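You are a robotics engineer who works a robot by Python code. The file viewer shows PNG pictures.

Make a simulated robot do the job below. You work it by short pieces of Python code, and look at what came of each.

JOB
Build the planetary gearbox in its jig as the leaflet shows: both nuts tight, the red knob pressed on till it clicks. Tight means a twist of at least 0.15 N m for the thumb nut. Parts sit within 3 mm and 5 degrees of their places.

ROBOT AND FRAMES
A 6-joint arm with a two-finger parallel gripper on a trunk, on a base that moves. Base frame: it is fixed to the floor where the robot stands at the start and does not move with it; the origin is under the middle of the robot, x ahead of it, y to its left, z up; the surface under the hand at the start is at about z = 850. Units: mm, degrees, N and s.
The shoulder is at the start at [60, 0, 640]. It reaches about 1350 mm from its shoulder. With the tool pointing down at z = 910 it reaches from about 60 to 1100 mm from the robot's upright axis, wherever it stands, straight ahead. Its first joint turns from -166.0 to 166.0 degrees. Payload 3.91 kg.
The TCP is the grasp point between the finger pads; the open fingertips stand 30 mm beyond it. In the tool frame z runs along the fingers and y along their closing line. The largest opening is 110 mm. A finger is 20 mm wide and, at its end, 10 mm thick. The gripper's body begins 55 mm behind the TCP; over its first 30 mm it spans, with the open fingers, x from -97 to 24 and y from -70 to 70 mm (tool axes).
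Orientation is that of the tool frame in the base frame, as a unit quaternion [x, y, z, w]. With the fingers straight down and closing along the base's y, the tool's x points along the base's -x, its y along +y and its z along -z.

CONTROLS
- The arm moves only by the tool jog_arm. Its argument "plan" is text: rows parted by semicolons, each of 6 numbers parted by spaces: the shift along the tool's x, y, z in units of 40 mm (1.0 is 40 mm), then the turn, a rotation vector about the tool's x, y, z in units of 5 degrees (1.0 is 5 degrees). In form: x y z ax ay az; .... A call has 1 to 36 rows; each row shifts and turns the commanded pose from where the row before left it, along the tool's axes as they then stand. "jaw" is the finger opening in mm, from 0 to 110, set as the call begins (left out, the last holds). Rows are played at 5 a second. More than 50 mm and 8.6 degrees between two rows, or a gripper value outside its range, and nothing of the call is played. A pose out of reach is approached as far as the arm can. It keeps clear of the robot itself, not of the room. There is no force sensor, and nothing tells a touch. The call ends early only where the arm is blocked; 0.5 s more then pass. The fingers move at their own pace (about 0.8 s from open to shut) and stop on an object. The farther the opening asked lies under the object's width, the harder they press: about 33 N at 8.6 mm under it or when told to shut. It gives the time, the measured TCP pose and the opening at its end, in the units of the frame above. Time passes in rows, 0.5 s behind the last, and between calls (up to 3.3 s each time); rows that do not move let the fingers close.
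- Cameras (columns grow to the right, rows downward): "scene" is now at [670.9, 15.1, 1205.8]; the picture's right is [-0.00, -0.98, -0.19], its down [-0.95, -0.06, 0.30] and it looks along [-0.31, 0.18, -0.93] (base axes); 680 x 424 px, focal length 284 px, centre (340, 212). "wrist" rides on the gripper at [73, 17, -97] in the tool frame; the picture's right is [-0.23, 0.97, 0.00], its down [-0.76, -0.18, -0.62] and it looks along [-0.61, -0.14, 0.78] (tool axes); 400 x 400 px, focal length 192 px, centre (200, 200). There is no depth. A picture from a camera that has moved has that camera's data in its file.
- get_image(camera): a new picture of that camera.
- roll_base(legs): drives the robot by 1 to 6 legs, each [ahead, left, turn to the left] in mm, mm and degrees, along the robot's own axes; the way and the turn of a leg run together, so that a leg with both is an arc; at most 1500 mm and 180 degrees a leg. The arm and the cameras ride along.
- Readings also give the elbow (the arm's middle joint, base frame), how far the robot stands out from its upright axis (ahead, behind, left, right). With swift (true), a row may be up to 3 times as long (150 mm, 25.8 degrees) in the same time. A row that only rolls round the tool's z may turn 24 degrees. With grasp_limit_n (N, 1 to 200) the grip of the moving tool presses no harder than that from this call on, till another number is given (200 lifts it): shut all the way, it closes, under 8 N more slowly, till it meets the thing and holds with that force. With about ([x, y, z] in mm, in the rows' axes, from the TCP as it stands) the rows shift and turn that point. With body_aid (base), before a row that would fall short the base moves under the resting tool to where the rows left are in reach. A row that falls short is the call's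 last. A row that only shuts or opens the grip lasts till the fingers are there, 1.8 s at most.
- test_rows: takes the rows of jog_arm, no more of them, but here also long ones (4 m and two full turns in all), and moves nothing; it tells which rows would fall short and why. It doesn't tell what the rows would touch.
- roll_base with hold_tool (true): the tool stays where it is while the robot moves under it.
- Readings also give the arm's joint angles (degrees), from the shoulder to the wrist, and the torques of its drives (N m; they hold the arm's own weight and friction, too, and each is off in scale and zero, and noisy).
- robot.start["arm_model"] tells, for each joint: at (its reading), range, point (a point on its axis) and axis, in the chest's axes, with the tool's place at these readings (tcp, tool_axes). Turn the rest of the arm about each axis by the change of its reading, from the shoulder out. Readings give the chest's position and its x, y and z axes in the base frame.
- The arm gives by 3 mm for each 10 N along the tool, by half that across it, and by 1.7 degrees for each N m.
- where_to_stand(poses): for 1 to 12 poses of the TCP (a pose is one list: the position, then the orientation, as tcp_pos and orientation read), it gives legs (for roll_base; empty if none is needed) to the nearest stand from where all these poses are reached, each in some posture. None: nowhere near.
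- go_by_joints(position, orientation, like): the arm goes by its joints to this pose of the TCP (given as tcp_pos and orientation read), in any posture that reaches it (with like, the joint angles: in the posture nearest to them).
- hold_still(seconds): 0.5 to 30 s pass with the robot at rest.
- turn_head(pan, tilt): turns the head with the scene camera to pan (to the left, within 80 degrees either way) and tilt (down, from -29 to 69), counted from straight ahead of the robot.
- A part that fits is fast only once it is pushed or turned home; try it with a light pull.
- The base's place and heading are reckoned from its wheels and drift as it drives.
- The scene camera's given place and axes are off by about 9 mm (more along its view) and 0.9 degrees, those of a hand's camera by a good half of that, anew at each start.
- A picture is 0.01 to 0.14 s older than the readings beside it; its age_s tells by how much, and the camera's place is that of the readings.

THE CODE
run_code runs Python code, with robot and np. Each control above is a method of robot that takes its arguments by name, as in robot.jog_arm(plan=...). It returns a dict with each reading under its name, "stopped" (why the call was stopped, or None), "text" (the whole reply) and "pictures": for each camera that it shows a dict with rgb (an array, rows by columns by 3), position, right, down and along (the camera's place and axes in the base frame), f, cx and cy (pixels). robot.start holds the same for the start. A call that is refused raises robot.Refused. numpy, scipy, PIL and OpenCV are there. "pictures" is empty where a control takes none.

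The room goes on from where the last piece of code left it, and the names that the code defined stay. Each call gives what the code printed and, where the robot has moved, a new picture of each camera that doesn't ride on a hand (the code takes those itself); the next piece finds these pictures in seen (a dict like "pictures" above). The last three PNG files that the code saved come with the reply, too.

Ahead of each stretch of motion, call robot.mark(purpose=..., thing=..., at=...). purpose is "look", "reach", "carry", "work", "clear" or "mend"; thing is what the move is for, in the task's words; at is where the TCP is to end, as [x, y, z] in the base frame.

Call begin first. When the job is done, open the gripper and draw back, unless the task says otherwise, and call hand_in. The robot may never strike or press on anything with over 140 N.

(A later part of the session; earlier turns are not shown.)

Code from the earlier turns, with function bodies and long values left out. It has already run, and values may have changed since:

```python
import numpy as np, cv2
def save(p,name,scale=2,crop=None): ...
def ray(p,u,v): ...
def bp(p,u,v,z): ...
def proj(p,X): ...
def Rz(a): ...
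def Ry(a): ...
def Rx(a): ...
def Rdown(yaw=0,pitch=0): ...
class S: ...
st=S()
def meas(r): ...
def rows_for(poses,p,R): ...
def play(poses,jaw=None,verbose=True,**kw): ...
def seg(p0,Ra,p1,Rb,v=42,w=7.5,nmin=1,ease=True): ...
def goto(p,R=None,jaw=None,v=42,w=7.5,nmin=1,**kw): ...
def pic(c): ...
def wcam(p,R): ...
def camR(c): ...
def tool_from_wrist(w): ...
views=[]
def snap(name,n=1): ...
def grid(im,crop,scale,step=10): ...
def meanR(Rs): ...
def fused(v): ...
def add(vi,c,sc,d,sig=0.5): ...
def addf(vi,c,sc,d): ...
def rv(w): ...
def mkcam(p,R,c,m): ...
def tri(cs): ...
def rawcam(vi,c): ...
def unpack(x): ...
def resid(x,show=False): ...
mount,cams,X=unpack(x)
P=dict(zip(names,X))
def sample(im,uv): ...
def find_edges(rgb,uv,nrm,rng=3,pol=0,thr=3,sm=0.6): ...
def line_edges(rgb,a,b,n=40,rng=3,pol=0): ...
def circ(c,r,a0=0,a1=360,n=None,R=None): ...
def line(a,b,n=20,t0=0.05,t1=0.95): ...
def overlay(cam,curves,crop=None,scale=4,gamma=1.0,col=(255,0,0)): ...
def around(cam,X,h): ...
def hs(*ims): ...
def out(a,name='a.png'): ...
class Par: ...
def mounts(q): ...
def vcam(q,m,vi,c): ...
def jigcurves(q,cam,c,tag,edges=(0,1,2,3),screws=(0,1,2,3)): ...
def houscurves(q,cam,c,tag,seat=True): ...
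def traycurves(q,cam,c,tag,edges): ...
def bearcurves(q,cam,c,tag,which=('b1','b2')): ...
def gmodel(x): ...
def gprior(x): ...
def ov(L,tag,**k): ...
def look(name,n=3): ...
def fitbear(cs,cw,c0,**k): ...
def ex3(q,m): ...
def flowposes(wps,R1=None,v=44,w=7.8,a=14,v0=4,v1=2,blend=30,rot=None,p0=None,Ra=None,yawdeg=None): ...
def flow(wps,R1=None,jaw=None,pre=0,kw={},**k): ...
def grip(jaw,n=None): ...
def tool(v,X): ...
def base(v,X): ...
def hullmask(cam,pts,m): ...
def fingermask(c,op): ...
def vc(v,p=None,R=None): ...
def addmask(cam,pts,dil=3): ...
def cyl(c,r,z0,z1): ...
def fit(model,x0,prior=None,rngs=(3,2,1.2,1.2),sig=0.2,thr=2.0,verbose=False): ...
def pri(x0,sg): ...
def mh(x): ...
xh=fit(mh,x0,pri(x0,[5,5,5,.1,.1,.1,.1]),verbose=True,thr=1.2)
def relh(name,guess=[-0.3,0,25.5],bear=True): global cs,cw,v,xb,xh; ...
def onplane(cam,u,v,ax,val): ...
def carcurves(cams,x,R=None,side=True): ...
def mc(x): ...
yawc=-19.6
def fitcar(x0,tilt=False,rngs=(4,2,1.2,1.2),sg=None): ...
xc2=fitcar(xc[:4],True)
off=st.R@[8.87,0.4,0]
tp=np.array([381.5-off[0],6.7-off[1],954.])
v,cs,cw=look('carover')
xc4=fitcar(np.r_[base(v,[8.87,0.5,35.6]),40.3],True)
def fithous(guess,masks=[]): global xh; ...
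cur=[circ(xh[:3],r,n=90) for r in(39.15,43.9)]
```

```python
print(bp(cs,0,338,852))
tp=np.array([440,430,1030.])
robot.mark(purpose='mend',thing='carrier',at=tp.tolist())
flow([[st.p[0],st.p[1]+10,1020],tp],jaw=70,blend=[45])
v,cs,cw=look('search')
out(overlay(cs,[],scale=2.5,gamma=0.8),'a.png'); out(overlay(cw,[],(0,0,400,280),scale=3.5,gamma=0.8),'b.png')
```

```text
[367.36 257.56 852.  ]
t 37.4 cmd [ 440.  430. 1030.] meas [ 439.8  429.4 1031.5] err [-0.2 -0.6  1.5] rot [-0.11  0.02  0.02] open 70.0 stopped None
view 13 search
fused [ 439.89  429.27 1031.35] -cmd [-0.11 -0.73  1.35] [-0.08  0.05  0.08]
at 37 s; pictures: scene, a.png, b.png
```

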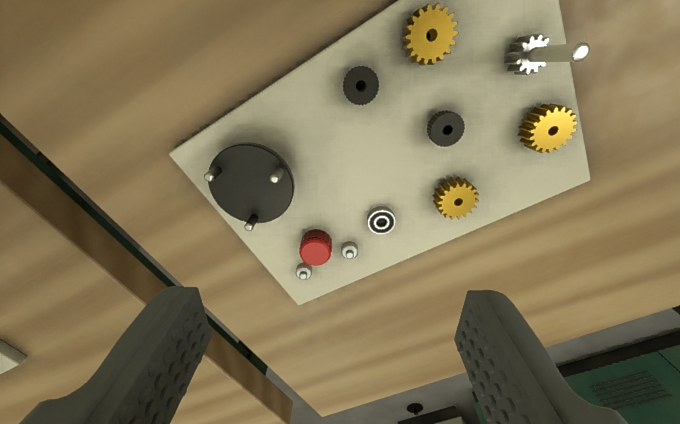

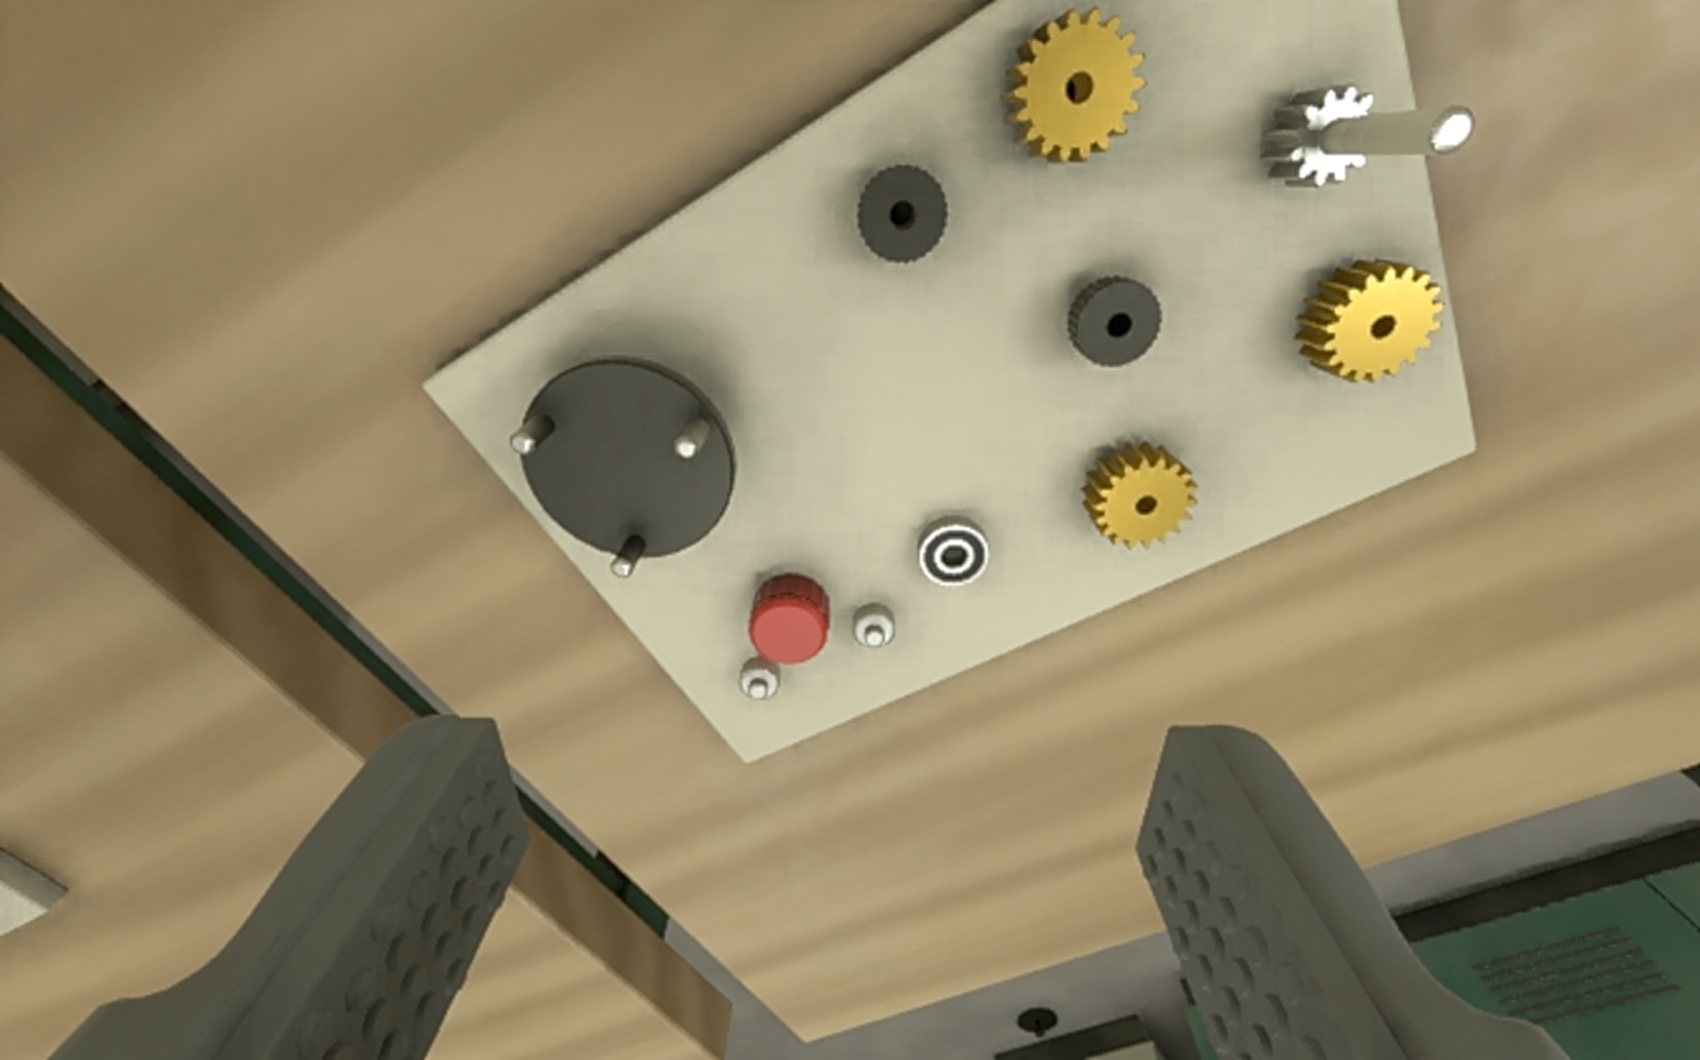

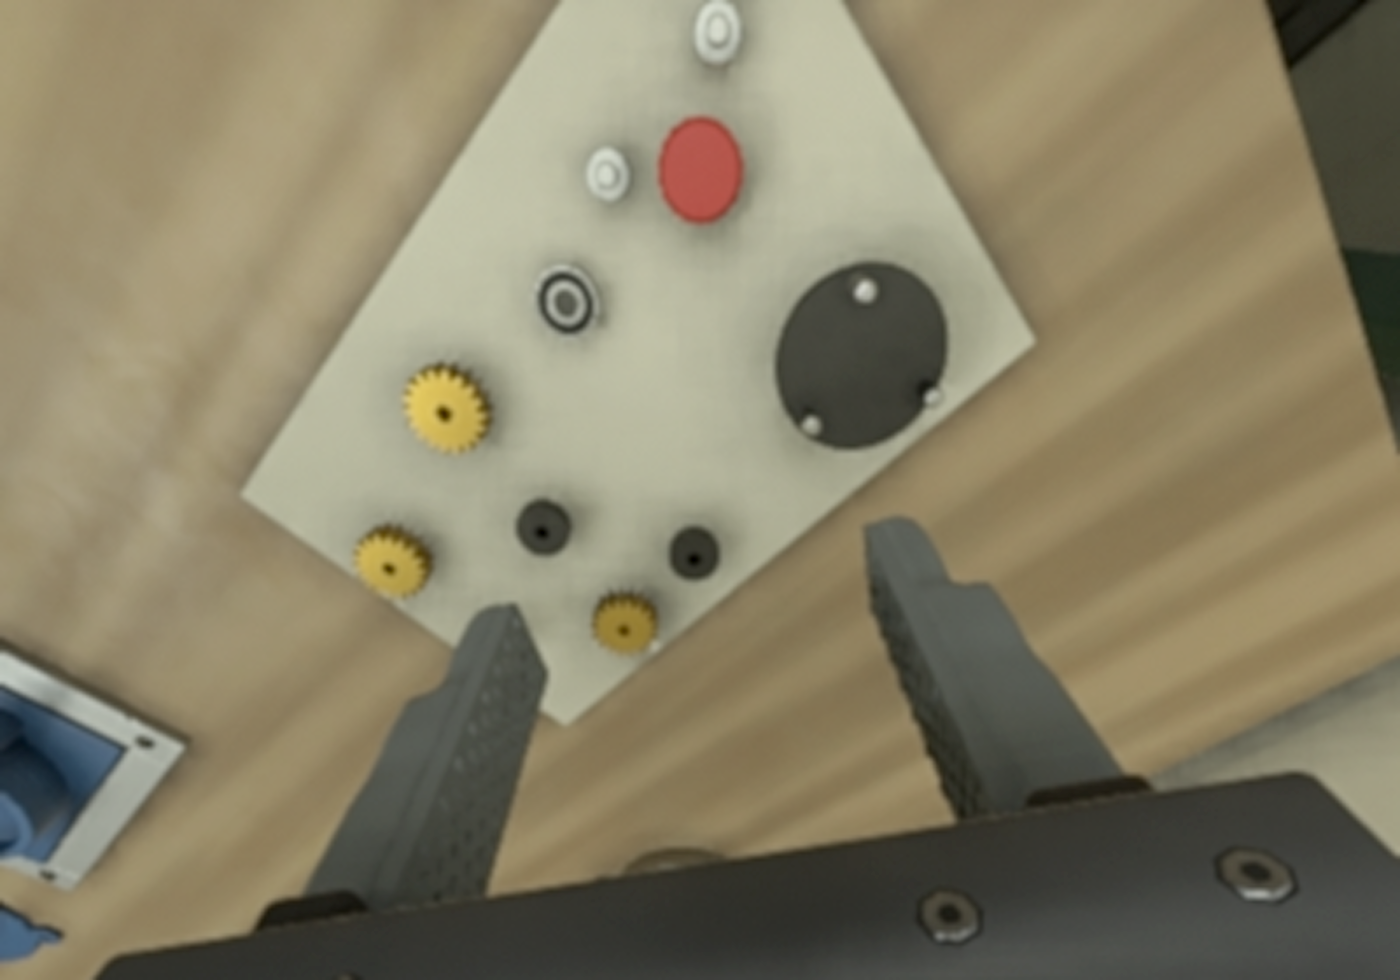

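```python
xc5=fitcar(xc2[:4],False)
tp=np.array([450.5,486.9,926.])
robot.mark(purpose='mend',thing='carrier',at=[450.5,486.9,910])
flow([[tp[0],tp[1],975],tp],jaw=68,blend=[40])
v,cs,cw=look('car2')
xc2=fitcar(xc5[:4],True)
for th in (3,4,5): print(th,proj(cs,np.r_[xc2[:2],xc2[2]-th]+Rz(yawc)@[28,0,0]))
out(hs(overlay(cs,fitcar.cur[0]+[circ(xc2[:3]-[0,0,3.5],28,-60,20)],(180,170,500,424),scale=3.5,gamma=0.7),overlay(cw,fitcar.cur[1],(130,100,270,220),scale=5,gamma=0.7)),'a.png')
```

```text
disc:49/52 0.07 | pin0:6/6 0.19 | pin0:5/6 0.14 | pin1:7/7 0.32 | pin1:8/8 0.06 | pin2:8/8 0.07 | pin2:0/6 0.88 | disc:48/68 0.19 | pin0:4/8 0.50 | pin0:5/8 0.31 | pin1:0/0 -1.00 | pin1:8/8 0.11 | pin2:0/4 0.92 | pin2:0/3 0.95
carrier [450.55 486.95 885.25  39.39   0.     0.  ] in tool [  9.17  58.16 146.02]
t 39.0 cmd [450.5 486.9 926. ] meas [449.3 486.3 927.2] err [-1.2 -0.6  1.2] rot [-0.23  0.04  0.02] open 68.0 stopped None
view 14 car2
fused [449.76 486.82 927.15] -cmd [-0.74 -0.08  1.15] [-0.15  0.14  0.05]
disc:67/71 0.15 | pin0:7/8 0.40 | pin0:8/8 0.13 | pin1:8/8 0.14 | pin1:8/8 0.04 | pin2:8/8 0.08 | pin2:7/8 0.37 | disc:44/68 0.30 | pin0:1/5 0.80 | pin0:2/3 0.48 | pin1:0/8 0.76 | pin1:7/7 0.27 | pin2:8/8 0.12 | pin2:3/6 0.45
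carrier [450.04 487.04 883.46  39.45   0.18   0.46] in tool [-0.25  0.44 43.69]
3 [333.91 197.45]
4 [334.01 196.03]
5 [334.09 194.64]
at 39 s; pictures: scene, a.png
```

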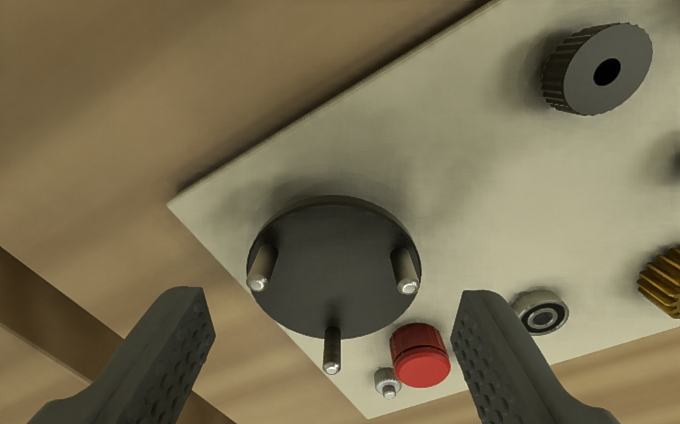

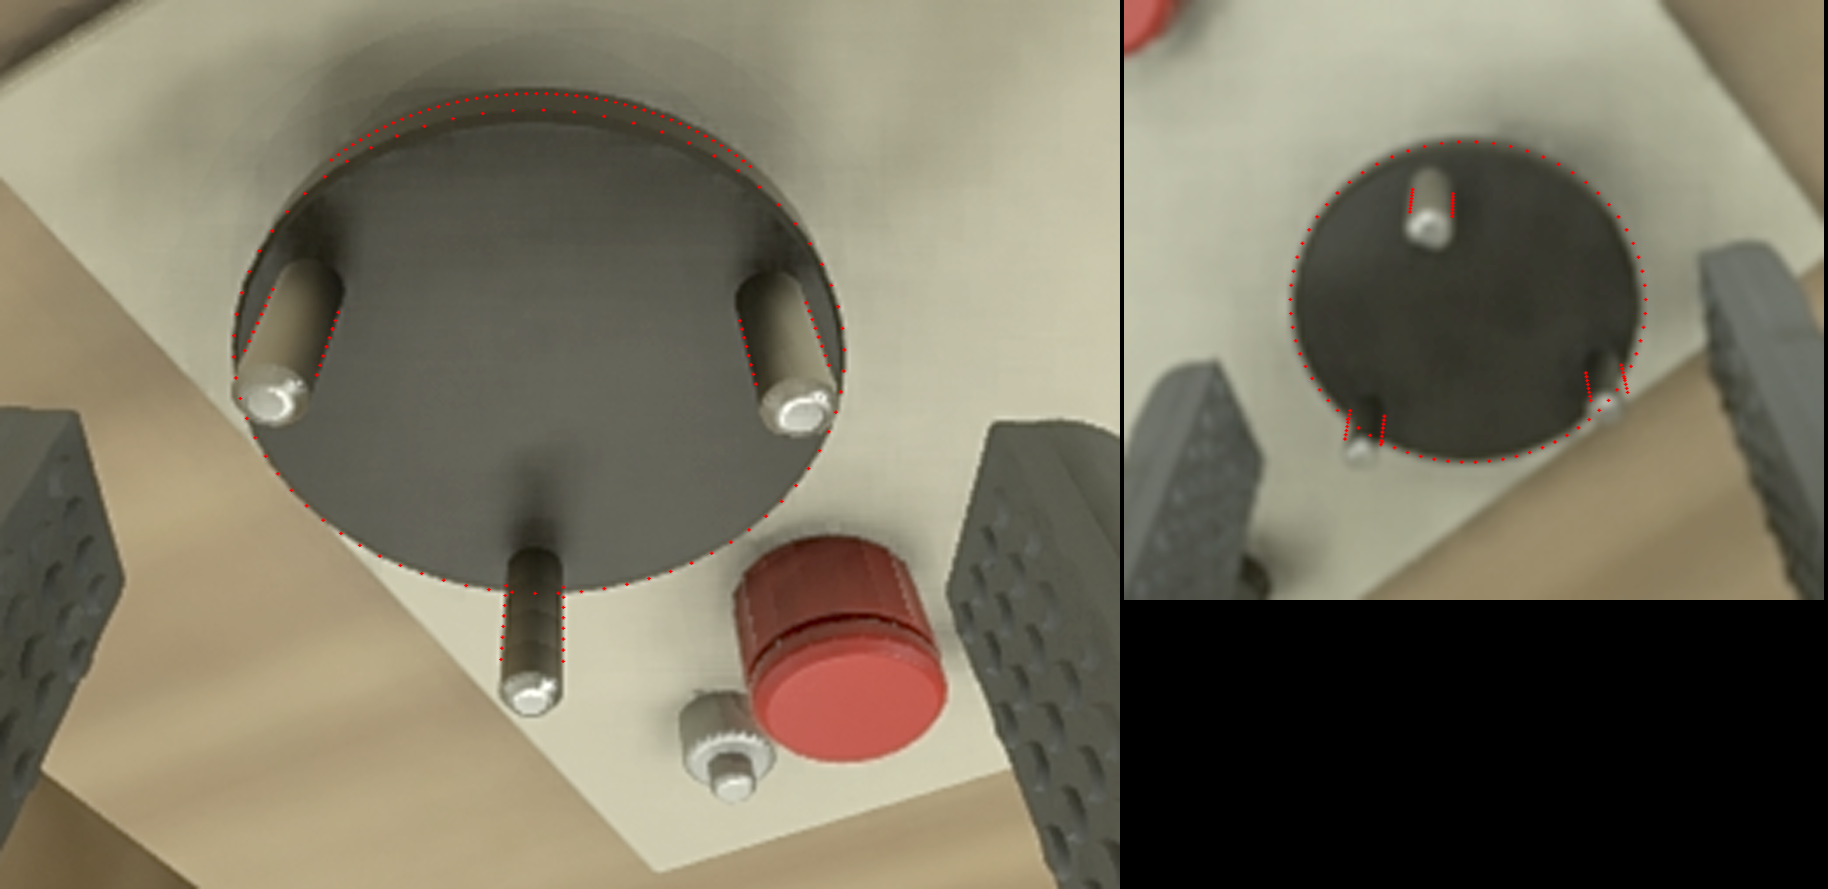

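```python
tp=st.p+st.R@[-0.25,0.3,18.9]
robot.mark(purpose='mend',thing='carrier',at=tp.tolist())
flow([tp],v=10,a=6)
grip(0,200)
v,cs,cw=look('carheld2')
xc3=fitcar(xc2[:4],True)
a1=hs(overlay(cs,fitcar.cur[0],(160,170,520,424),scale=3,gamma=0.7),overlay(cw,fitcar.cur[1],(130,100,270,220),scale=5,gamma=0.7))
out(a1,'a.png')
ctool=tool(v,xc3[:3])
if st.last['opening']>50:
    robot.mark(purpose='carry',thing='carrier',at=[381.5,6.7,915])
    flow([st.p+[0,0,12]],v=4,a=3,v0=2)
    v,cs,cw=look('carlift'); print(st.last['joint torques'])
    xc3=fitcar(np.r_[base(v,ctool),xc3[3]],True)
    out(hs(overlay(cs,fitcar.cur[0],(160,170,520,424),scale=3,gamma=0.7),overlay(cw,fitcar.cur[1],(130,100,270,220),scale=5,gamma=0.7)),'b.png')
```

```text
t 39.9 cmd [450.84 487.1  907.1 ] meas [452.  487.  907.6] err [ 1.16 -0.1   0.5 ] rot [-0.25 -0.07  0.02] open 68.0 stopped None
t 41.0 cmd [450.84 487.1  907.1 ] meas [451.6 486.5 907.9] err [ 0.76 -0.6   0.8 ] rot [-0.21  0.15  0.15] open 54.9 stopped None
view 15 carheld2
fused [451.01 486.68 908.05] -cmd [ 0.18 -0.42  0.95] [-0.15  0.2   0.07]
disc:14/15 0.13 | pin0:8/8 0.12 | pin0:0/0 -1.00 | pin1:7/7 0.17 | pin1:7/7 0.14 | pin2:1/1 0.15 | pin2:6/8 0.33 | disc:39/49 0.14 | pin0:0/2 0.86 | pin0:1/2 0.49 | pin1:8/8 0.15 | pin1:8/8 0.06 | pin2:8/8 0.22 | pin2:1/6 0.81
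carrier [450.8  487.16 883.8   39.41  -1.57  -2.45] in tool [ 0.3   0.46 24.25]
t 42.2 cmd [450.84 487.1  919.1 ] meas [449.6 486.3 919. ] err [-1.24 -0.8  -0.1 ] rot [-0.09  0.13 -0.1 ] open 54.9 stopped None
view 16 carlift
fused [449.97 486.97 919.48] -cmd [-0.86 -0.13  0.38] [-0.08  0.2   0.01]
[-2.72, -25.67, 0.0, -21.62, 0.02, 0.04, -0.08]
disc:12/16 0.14 | pin0:8/8 0.13 | pin0:0/0 -1.00 | pin1:7/7 0.19 | pin1:7/7 0.10 | pin2:1/1 0.17 | pin2:7/8 0.35 | disc:40/48 0.10 | pin0:1/4 0.98 | pin0:0/0 -1.00 | pin1:8/8 0.18 | pin1:8/8 0.06 | pin2:8/8 0.27 | pin2:1/6 0.84
carrier [449.77 487.47 895.22  39.34  -1.46  -2.46] in tool [ 0.29  0.46 24.26]
at 42 s; pictures: scene, a.png, b.png
```

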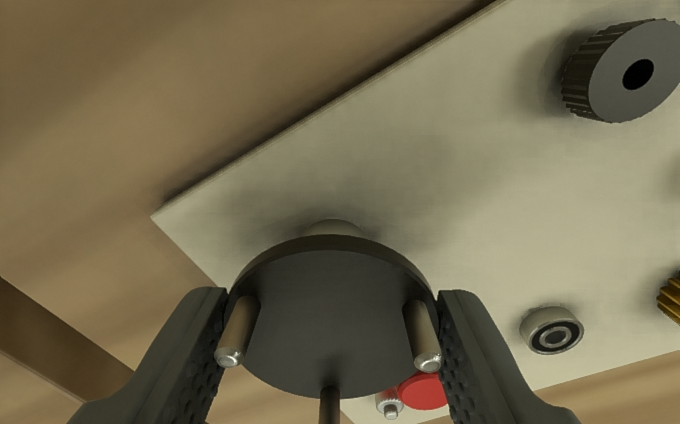

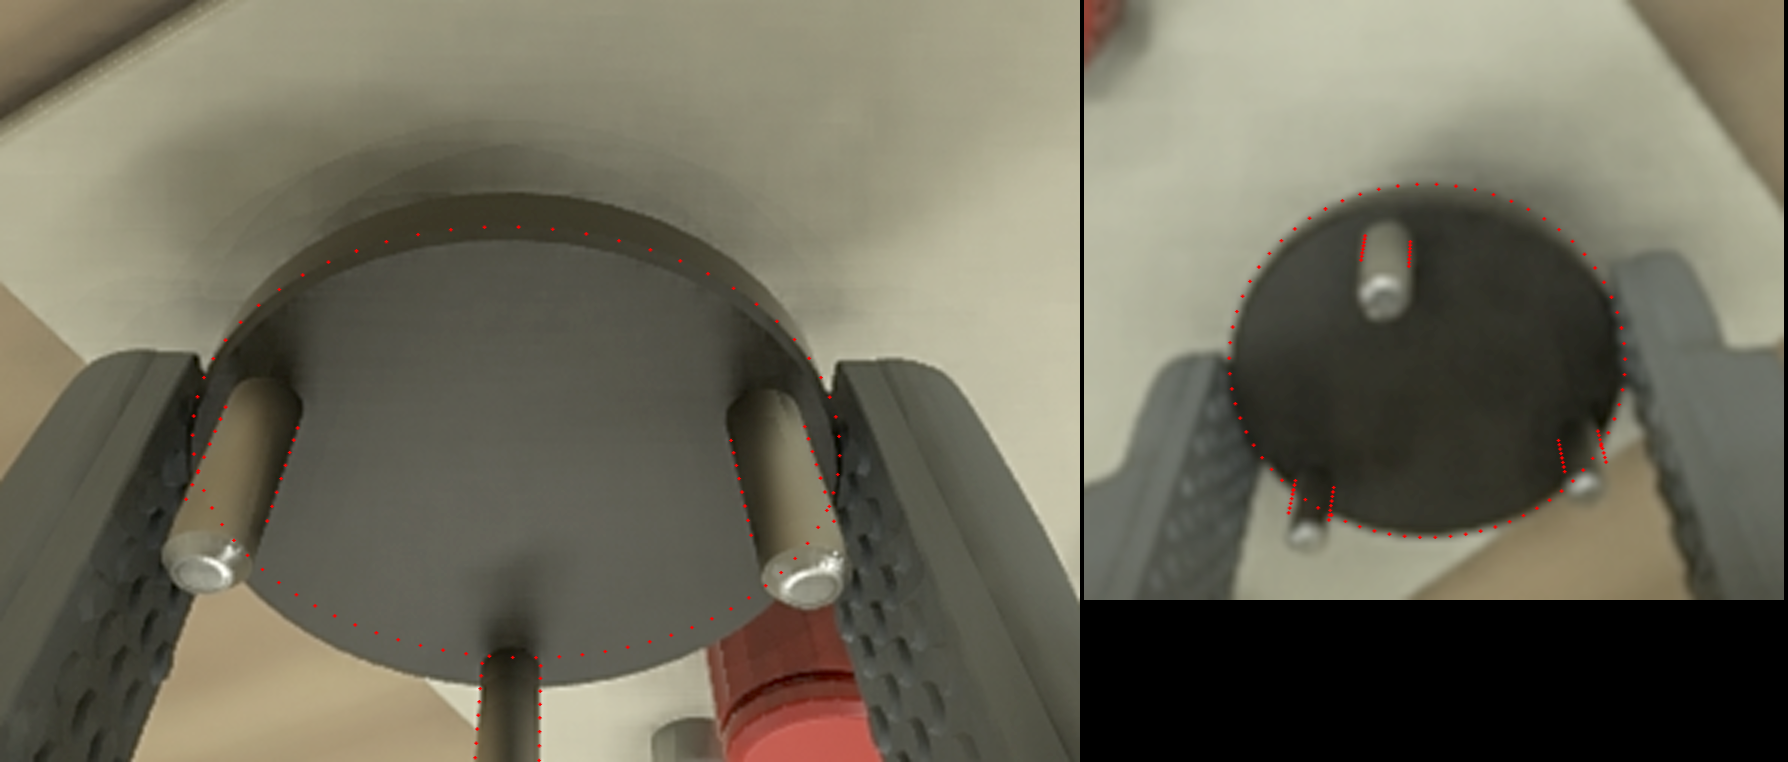

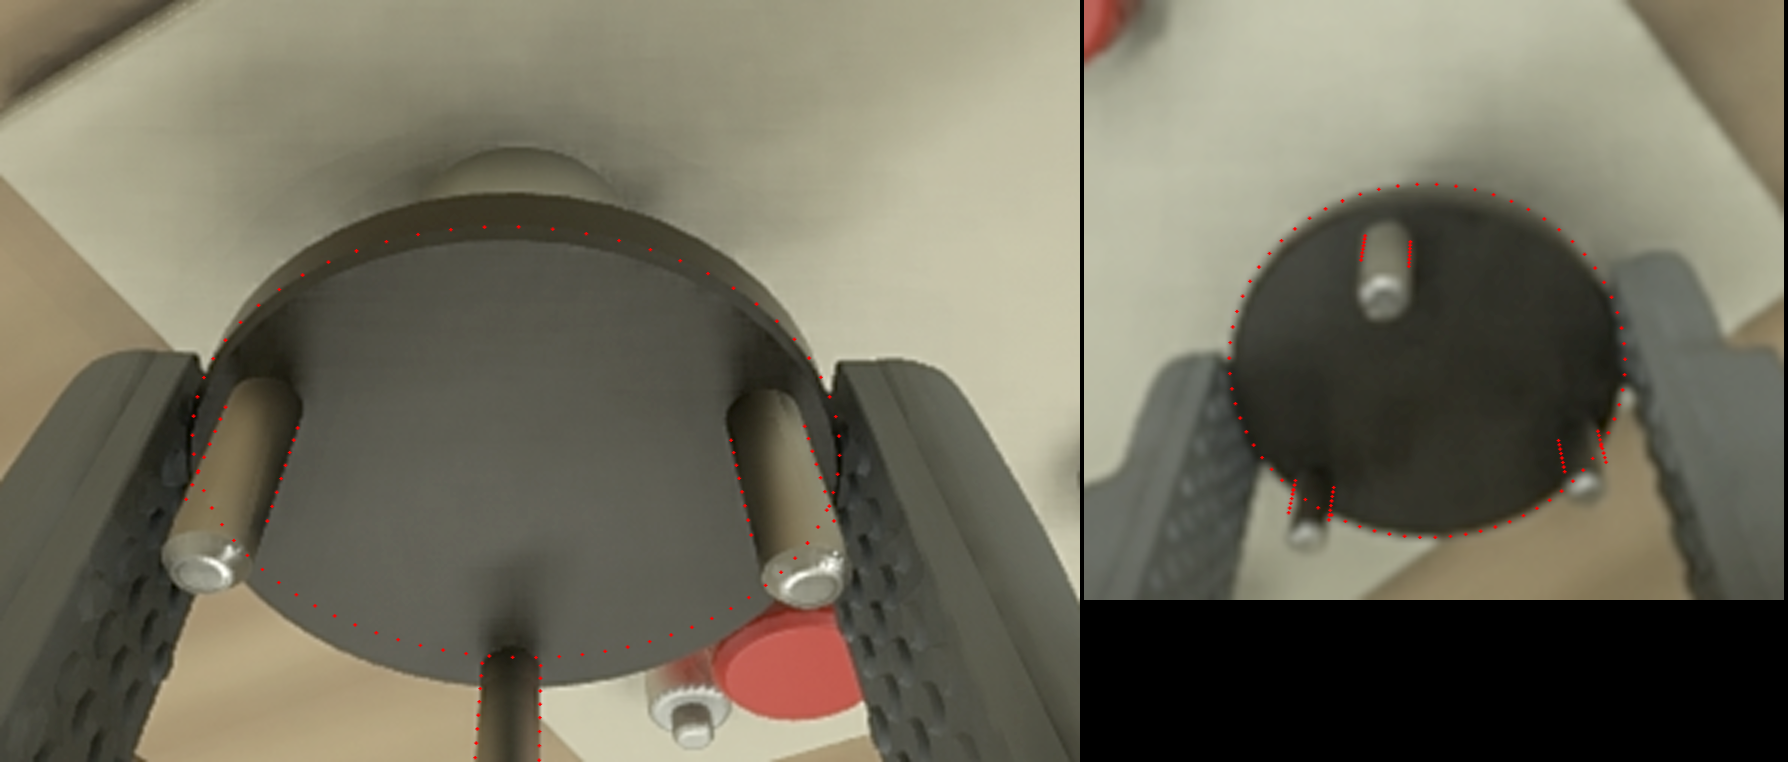

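```python
def sil(cam,c0,r,h0,h1,R=np.eye(3),n=40,gap=12):
    # silhouette of an upright cylinder: far half of the upper rim, near half of the lower rim
    d=R.T@(cam['position']-c0); a=np.degrees(np.arctan2(d[1],d[0])); D=np.hypot(d[0],d[1])
    if D<=r: return [circ(c0+R[:,2]*h1,r,n=2*n,R=R)]
    b=np.degrees(np.arccos(r/D)); o=[circ(c0+R[:,2]*h1,r,a+b+gap,a+360-b-gap,n,R)]
    if b>gap+5: o.append(circ(c0+R[:,2]*h0,r,a-b+gap,a+b-gap,max(6,n//2),R))
    return o
def sides(cam,b,r,h0,h1,R=np.eye(3),n=8):
    d=R.T@(cam['position']-b); a=np.arctan2(d[1],d[0]); bb=np.arccos(min(1,r/np.hypot(d[0],d[1])))
    o=[]
    for s in(1,-1):
        e=R@[r*np.cos(a+s*bb),r*np.sin(a+s*bb),0]; o.append(line(b+e+R[:,2]*h0,b+e+R[:,2]*h1,n))
    return o
CAR=dict(r=28.1,rp=22.75,pr=2.9,th=4.5,ch=0.8)
def carcurves(cams,x,R=None):
    c0=np.array(x[:3]); R=Rz(x[3]) if R is None else R; L=[]
    for cam in cams:
        for cu in sil(cam,c0,CAR['r'],-CAR['th'],0,R): L.append((cam,cu,0,'sil'))
        if cam['f']>250:
            d=R.T@(cam['position']-c0); a=np.degrees(np.arctan2(d[1],d[0]))
            L.append((cam,circ(c0+R[:,2]*CAR['ch'],CAR['r']-CAR['ch'],a-45,a+45,20,R),0,'top'))
            for k in range(3):
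                b=c0+R@Rz(120*k)@[CAR['rp'],0,0]
                for cu in sides(cam,b,CAR['pr'],3,12,R): L.append((cam,cu,0,'pin%d'%k))
    return L
# learn the shape from the two free-standing views
cc=[vc(views[10]),vc(views[14])]
def mc(x):
    CAR.update(r=x[8],rp=x[9],pr=x[10],th=x[11],ch=x[12]); return carcurves(cc[0],x[:4])+carcurves(cc[1],x[4:8])
x=fit(mc,[451.03,486.7,885.1,40.47,450.04,487.04,883.6,39.45,28.1,22.75,2.9,4.3,0.8],rngs=(1.5,1.2,1.2),verbose=True,thr=1.2); mc(x); print(x,CAR)
print(tool(views[14],x[4:7]))
for vi in(15,16):
    v=views[vi]; cs,cw=vc(v)
    xc3=fitcar(np.r_[base(v,[0.3,0.4,23.5]),39.4],False,rngs=(6,3,1.5)); xc3=fitcar(xc3,True,rngs=(1.5,1.2))
out(hs(overlay(cs,fitcar.cur[0],(160,170,520,424),scale=3,gamma=0.7),overlay(cw,fitcar.cur[1],(130,100,270,220),scale=5,gamma=0.7)),'b.png')
```

```text
sil:38/38 0.10 | sil:20/20 0.10 | top:19/19 0.08 | pin0:8/8 0.04 | pin0:8/8 0.07 | pin1:8/8 0.25 | pin1:8/8 0.11 | pin2:8/8 0.05 | pin2:8/8 0.10 | sil:25/40 0.40 | sil:15/20 0.35 | sil:36/38 0.12 | sil:19/20 0.12 | top:17/18 0.22 | pin0:8/8 0.10 | pin0:8/8 0.06 | pin1:8/8 0.18 | pin1:8/8 0.15 | pin2:8/8 0.05 | pin2:8/8 0.04 | sil:14/35 0.75 | sil:16/20 0.15
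[451.44 486.54 885.76  40.39 450.54 486.85 884.29  39.41  27.77  22.54   2.88   4.9    0.63] {'r': np.float64(27.76982865835288), 'rp': np.float64(22.53795496206185), 'pr': np.float64(2.8759646847964926), 'th': np.float64(4.898184950621848), 'ch': np.float64(0.6283549829071288)}
[-0.79  0.43 42.86]
sil:22/24 0.31 | sil:20/20 0.09 | top:20/20 0.17 | pin0:0/0 -1.00 | pin0:8/8 0.13 | pin1:5/5 0.29 | pin1:5/5 0.23 | pin2:8/8 0.15 | pin2:1/1 0.06 | sil:8/25 0.57 | sil:15/19 0.15
carrier [451.19 487.08 885.69  39.45   0.01   0.05] in tool [-0.08  0.51 22.36]
sil:23/25 0.08 | sil:20/20 0.12 | top:20/20 0.10 | pin0:0/0 -1.00 | pin0:8/8 0.07 | pin1:5/5 0.28 | pin1:5/5 0.20 | pin2:8/8 0.05 | pin2:1/1 0.11 | sil:23/24 0.21 | sil:15/19 0.27
carrier [451.05 487.12 885.54  39.44   0.07   0.45] in tool [ 0.06  0.51 22.51]
sil:19/24 0.33 | sil:20/20 0.10 | top:19/20 0.24 | pin0:0/0 -1.00 | pin0:8/8 0.16 | pin1:5/5 0.19 | pin1:5/5 0.15 | pin2:8/8 0.14 | pin2:1/1 0.07 | sil:6/24 0.63 | sil:17/19 0.13
carrier [450.14 487.38 897.13  39.4    0.02   0.05] in tool [-0.09  0.51 22.35]
sil:21/23 0.06 | sil:19/20 0.10 | top:20/20 0.08 | pin0:0/0 -1.00 | pin0:8/8 0.06 | pin1:5/5 0.17 | pin1:5/5 0.14 | pin2:8/8 0.05 | pin2:1/1 0.12 | sil:21/23 0.19 | sil:17/19 0.29
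carrier [450.   487.44 896.97  39.4    0.16   0.44] in tool [ 0.07  0.51 22.51]
at 42 s; pictures: b.png
```

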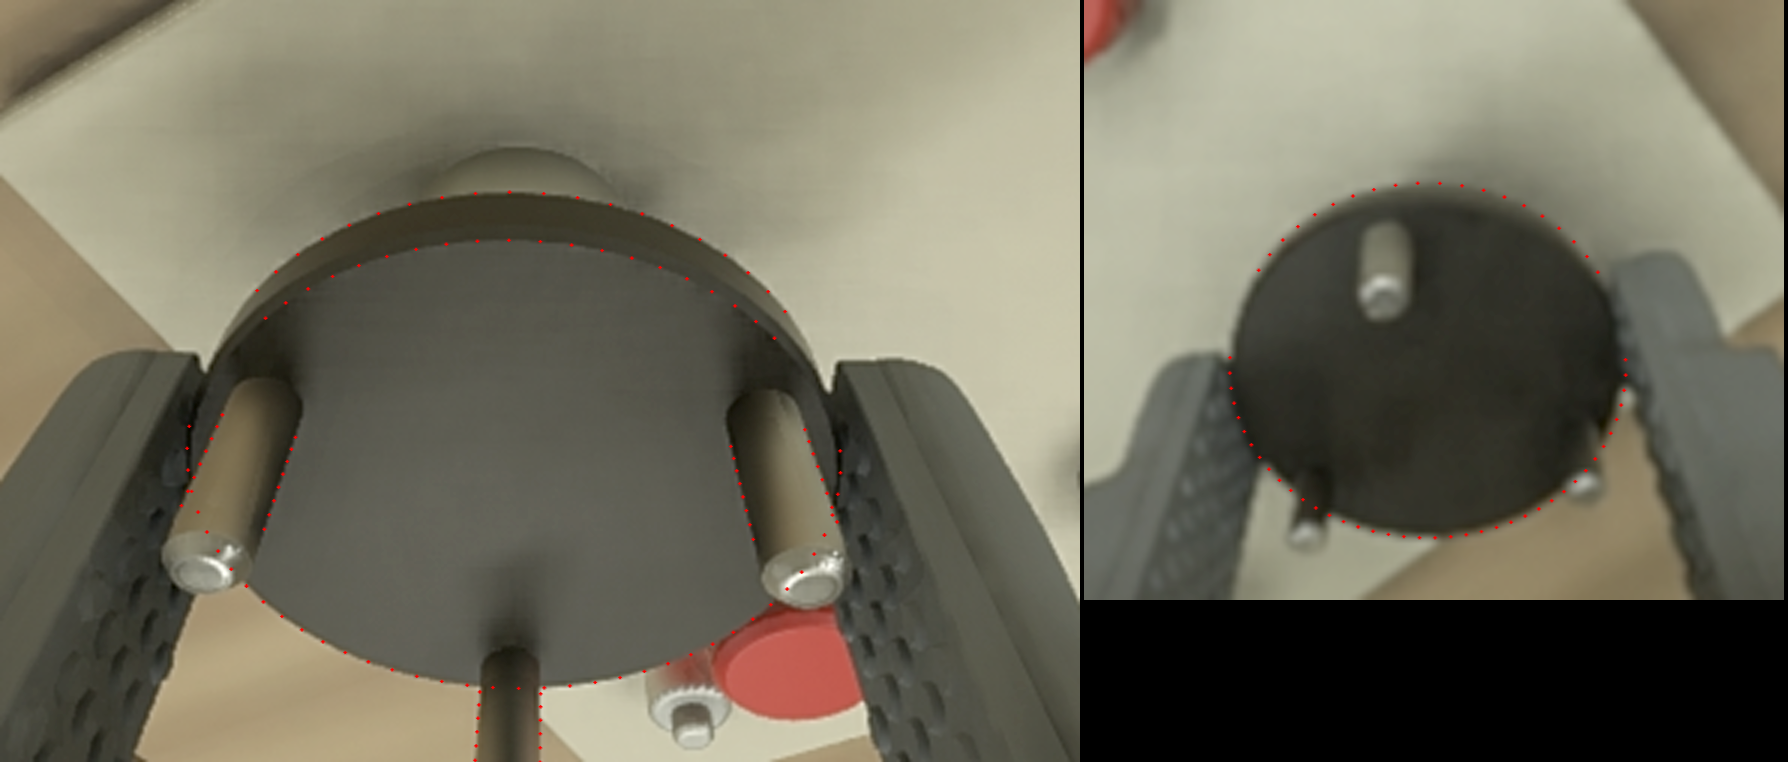

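```python
_flow=flow
def flow(wps,R1=None,jaw=None,pre=0,post=1,kw={},**k):
    ps=[(st.p,st.R)]*pre+flowposes(wps,R1,**k); ps+=[ps[-1]]*post
    if len(ps)>36:
        h=len(ps)//2; play(ps[:h],jaw,**kw); return play(ps[h:])
    return play(ps,jaw,**kw)
off=st.R@[0.05,0.4,0]
tp=np.array([381.5-off[0],6.9-off[1],940.])
robot.mark(purpose='carry',thing='carrier',at=[tp[0],tp[1],919])
flow([[st.p[0],st.p[1],990],[tp[0],tp[1],995],tp],blend=[40,35],a=8,v0=3)
ims=[pic('scene')['rgb'].astype(float) for _ in range(3)]; print([np.abs(ims[0]-i).mean() for i in ims[1:]],[cv2.phaseCorrelate(ims[0][:200,:,1],i[:200,:,1])[0] for i in ims[1:]])
v,cs,cw=look('carover2')
xc4=fitcar(np.r_[base(v,[0.07,0.51,22.5]),39.4],True,rngs=(2,1.5,1.2))
fithous([381.1,6.6,889.5],[cyl(xc4,28.3,xc4[2]+15,xc4[2]-6)])
print(xc4[:3]-xh[:3])
cur=[circ(xh[:3],r,n=90) for r in(39.15,43.9)]
out(overlay(cs,fitcar.cur[0]+cur,scale=2.5,gamma=0.7),'a.png'); out(overlay(cw,fitcar.cur[1]+cur,(110,70,290,240),scale=5,gamma=0.7),'b.png')
```

```text
t 47.1 cmd [381.41   6.51 940.  ] meas [380.6   7.1 941.3] err [-0.81  0.59  1.3 ] rot [-0.19  0.26  0.15] open 54.9 stopped None
[np.float64(0.8109346096929337), np.float64(0.8085842119866815)] [(-0.00680973295112608, 0.004528319970162897), (-0.0012855500658588426, 0.00821429571951171)]
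view 17 carover2
fused [380.89   7.24 941.05] -cmd [-0.53  0.73  1.05] [-0.12  0.24  0.09]
sil:23/25 0.11 | sil:16/19 0.19 | top:16/16 0.05 | pin0:0/0 -1.00 | pin0:8/8 0.05 | pin1:5/5 0.24 | pin1:5/5 0.18 | pin2:8/8 0.08 | pin2:1/1 0.07 | sil:18/22 0.17 | sil:17/18 0.14
carrier [380.95   7.68 918.5   39.45   0.16   0.48] in tool [ 0.01  0.51 22.55]
hi:44/47 0.14 | hi:42/43 0.15 | ho:30/41 0.26 | ho:18/28 0.40
housing [381.06   7.17 889.7 ] in tool [-0.35  0.17 51.35]
[-0.11  0.51 28.8 ]
at 47 s; pictures: scene, a.png, b.png
```

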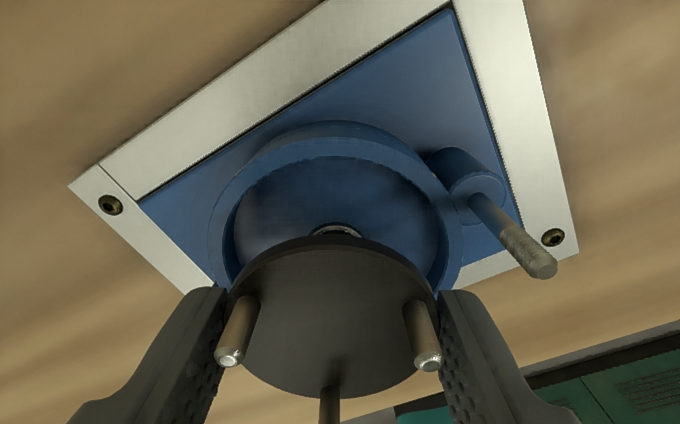

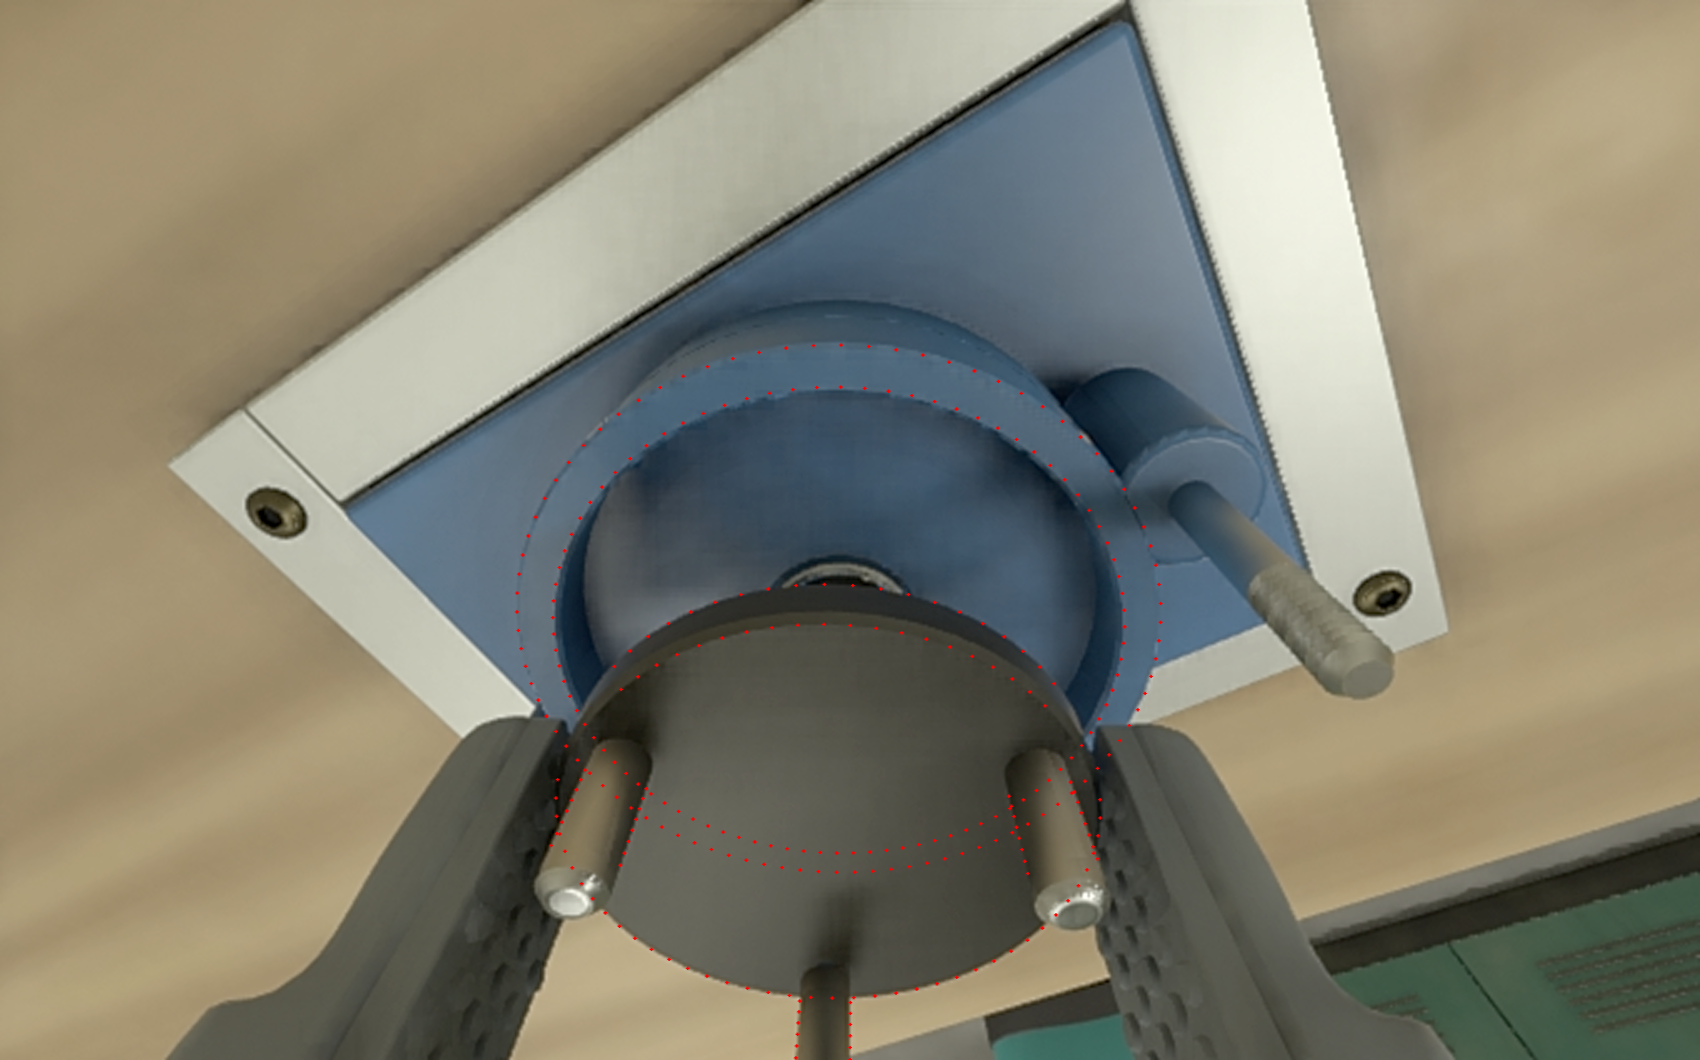

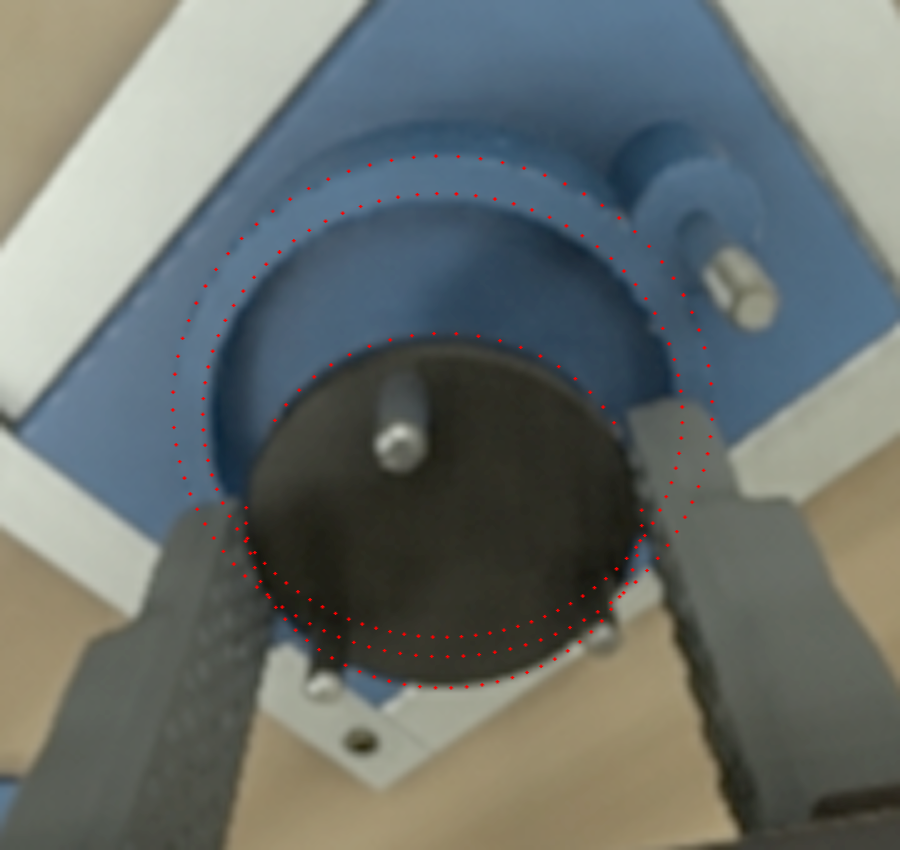

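```python
d=np.array([0.35,-0.55,0]); tp=st.p+d+[0,0,-20.6]
robot.mark(purpose='carry',thing='carrier',at=tp.tolist())
flow([st.p+d+[0,0,-5],tp],v=3.5,a=2,v0=2,v1=2,blend=1)
v,cs,cw=look('carin'); print(st.last['joint torques'])
xc4=fitcar(np.r_[base(v,[0.07,0.51,22.5]),39.4],True,rngs=(3,1.5,1.2))
fithous([381.1,6.9,889.5],[cyl(xc4,28.3,xc4[2]+15,xc4[2]-6)])
print(xc4[:3]-xh[:3])
cur=[circ(xh[:3],r,n=90) for r in(39.15,43.9)]
out(hs(overlay(cs,fitcar.cur[0]+cur,(120,130,560,424),scale=2.5,gamma=0.7),overlay(cw,fitcar.cur[1]+cur,(110,70,290,240),scale=4,gamma=0.7)),'a.png')
```

```text
t 48.8 cmd [381.76   5.96 919.4 ] meas [381.6   6.8 920.9] err [-0.16  0.84  1.5 ] rot [-0.19  0.26  0.15] open 54.9 stopped None
view 18 carin
fused [381.28   6.67 921.08] -cmd [-0.48  0.72  1.68] [-0.12  0.25  0.09]
[-1.85, 1.38, 0.41, -21.94, 0.31, -0.15, -0.19]
sil:19/23 0.12 | sil:14/17 0.21 | top:15/15 0.05 | pin0:0/0 -1.00 | pin0:8/8 0.06 | pin1:5/5 0.26 | pin1:5/5 0.15 | pin2:8/8 0.11 | pin2:1/1 0.10 | sil:3/18 0.69 | sil:18/19 0.11
carrier [381.35   7.12 898.54  39.45   0.16   0.5 ] in tool [ 0.01  0.52 22.54]
hi:33/34 0.14 | hi:34/37 0.15 | ho:19/27 0.19 | ho:17/33 0.44
housing [381.12   7.18 889.84] in tool [ 0.22  0.53 31.24]
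[ 0.23 -0.06  8.71]
at 49 s; pictures: scene, a.png
```

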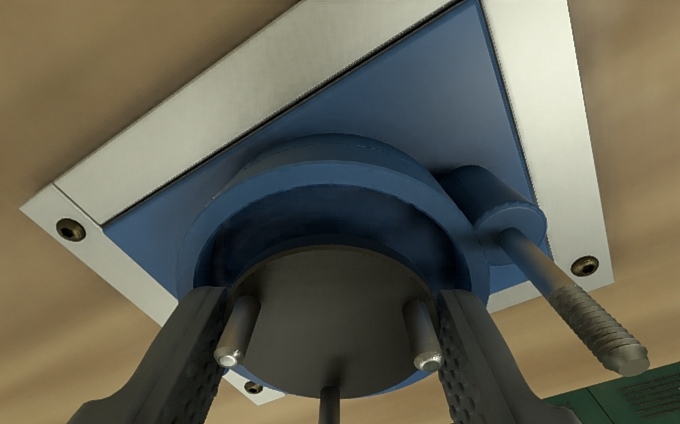

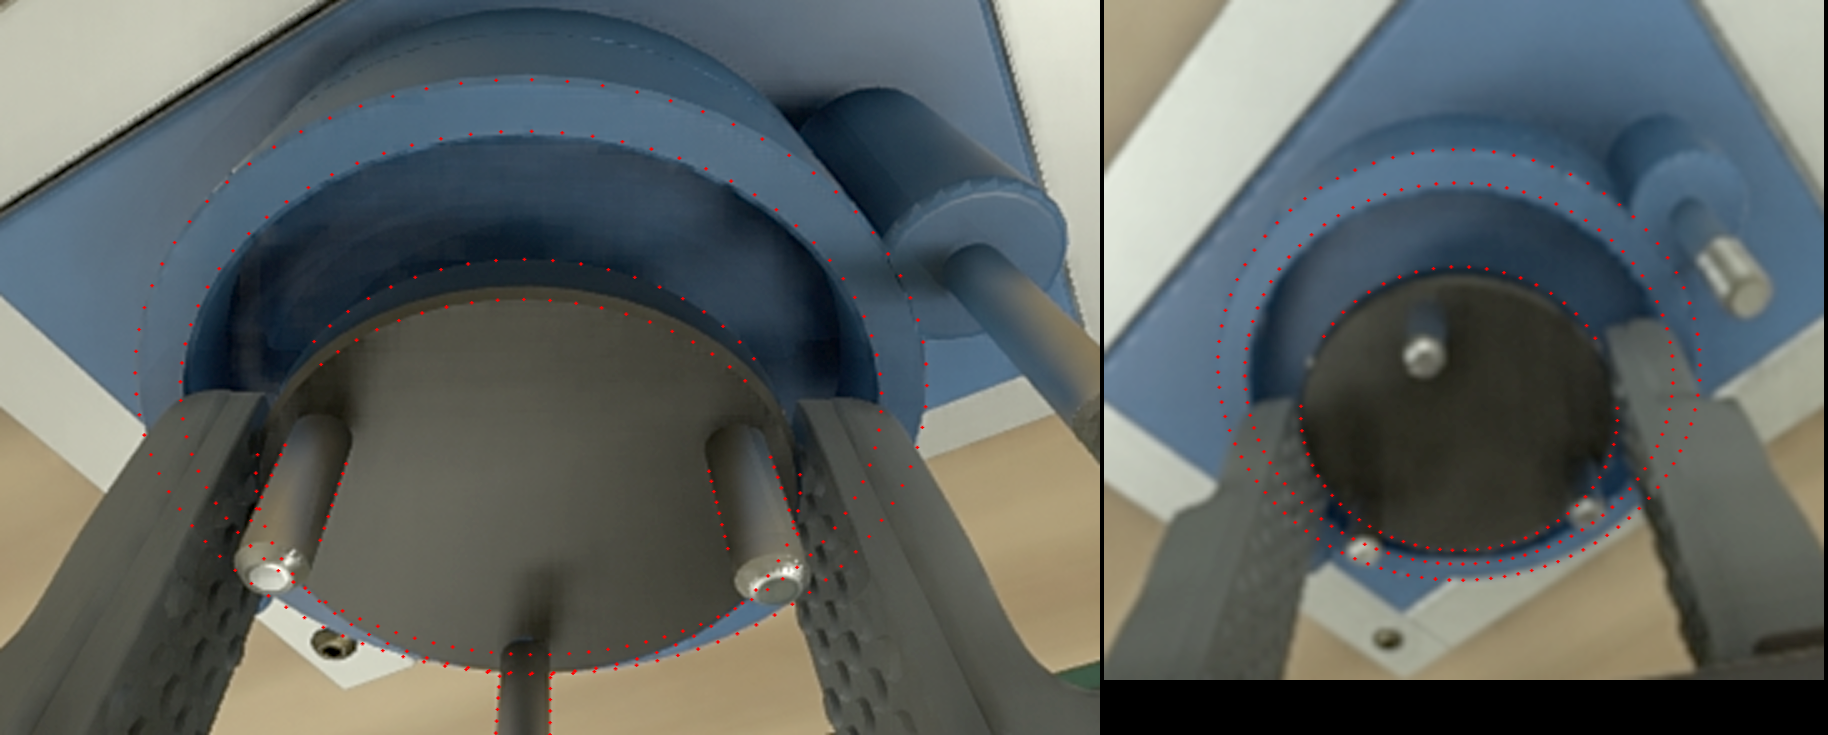

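```python
robot.mark(purpose='clear',thing='carrier',at=(st.p+[0,0,15]).tolist())
play([(st.p,st.R),(st.p,st.R),(st.p+[0,0,4],st.R),(st.p+[0,0,11],st.R),(st.p+[0,0,15],st.R),(st.p+[0,0,15],st.R)],jaw=62)
v,cs,cw=look('carrel')
fithous([381.1,6.9,889.5]); cs,cw=vc(v)
xc4=fitcar(np.r_[xh[:2],xh[2]-2,39.4],False,rngs=(5,3,1.5,1.2)); xc4=fitcar(xc4,True,rngs=(1.5,1.2))
print(xc4[:3]-xh[:3])
cur=[circ(xh[:3],r,n=90) for r in(39.15,43.9)]
out(hs(overlay(cs,fitcar.cur[0]+cur,(120,110,560,404),scale=2.5,gamma=0.7),overlay(cw,fitcar.cur[1]+cur,(110,70,290,240),scale=4,gamma=0.7)),'a.png')
out(hs(overlay(cams['0','s'],[],(160,55,260,155),scale=8),overlay(cams['0','w'],[],(300,80,370,145),scale=10)),'b.png')
print(P['r1'],P['r2'])
```

```text
t 50.2 cmd [381.76   5.96 934.4 ] meas [382.2   6.1 934. ] err [ 0.44  0.14 -0.4 ] rot [-0.19  0.26  0.15] open 61.7 stopped None
view 19 carrel
fused [382.21   6.22 934.44] -cmd [0.44 0.27 0.04] [-0.1   0.26  0.13]
hi:74/75 0.10 | hi:65/71 0.17 | ho:60/69 0.13 | ho:36/55 0.30
housing [381.71   7.13 889.64] in tool [ 0.6   0.83 44.81]
sil:30/36 0.25 | sil:16/18 0.11 | top:20/20 0.14 | pin0:7/7 0.21 | pin0:8/8 0.03 | pin1:8/8 0.25 | pin1:7/7 0.27 | pin2:7/7 0.27 | pin2:8/8 0.19 | sil:25/36 0.41 | sil:15/20 0.33
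carrier [382.09   6.88 887.51  39.45   0.     0.03] in tool [ 0.15  0.73 46.93]
sil:29/35 0.18 | sil:14/18 0.14 | top:20/20 0.08 | pin0:7/7 0.15 | pin0:8/8 0.08 | pin1:8/8 0.21 | pin1:7/7 0.28 | pin2:7/7 0.16 | pin2:8/8 0.09 | sil:26/37 0.37 | sil:18/20 0.20
carrier [382.     6.89 887.35  39.45  -0.06   0.48] in tool [ 0.24  0.71 47.09]
[ 0.29 -0.23 -2.29]
[726.48 295.2  856.26] [657.32 216.09 863.63]
at 50 s; pictures: scene, a.png, b.png
```

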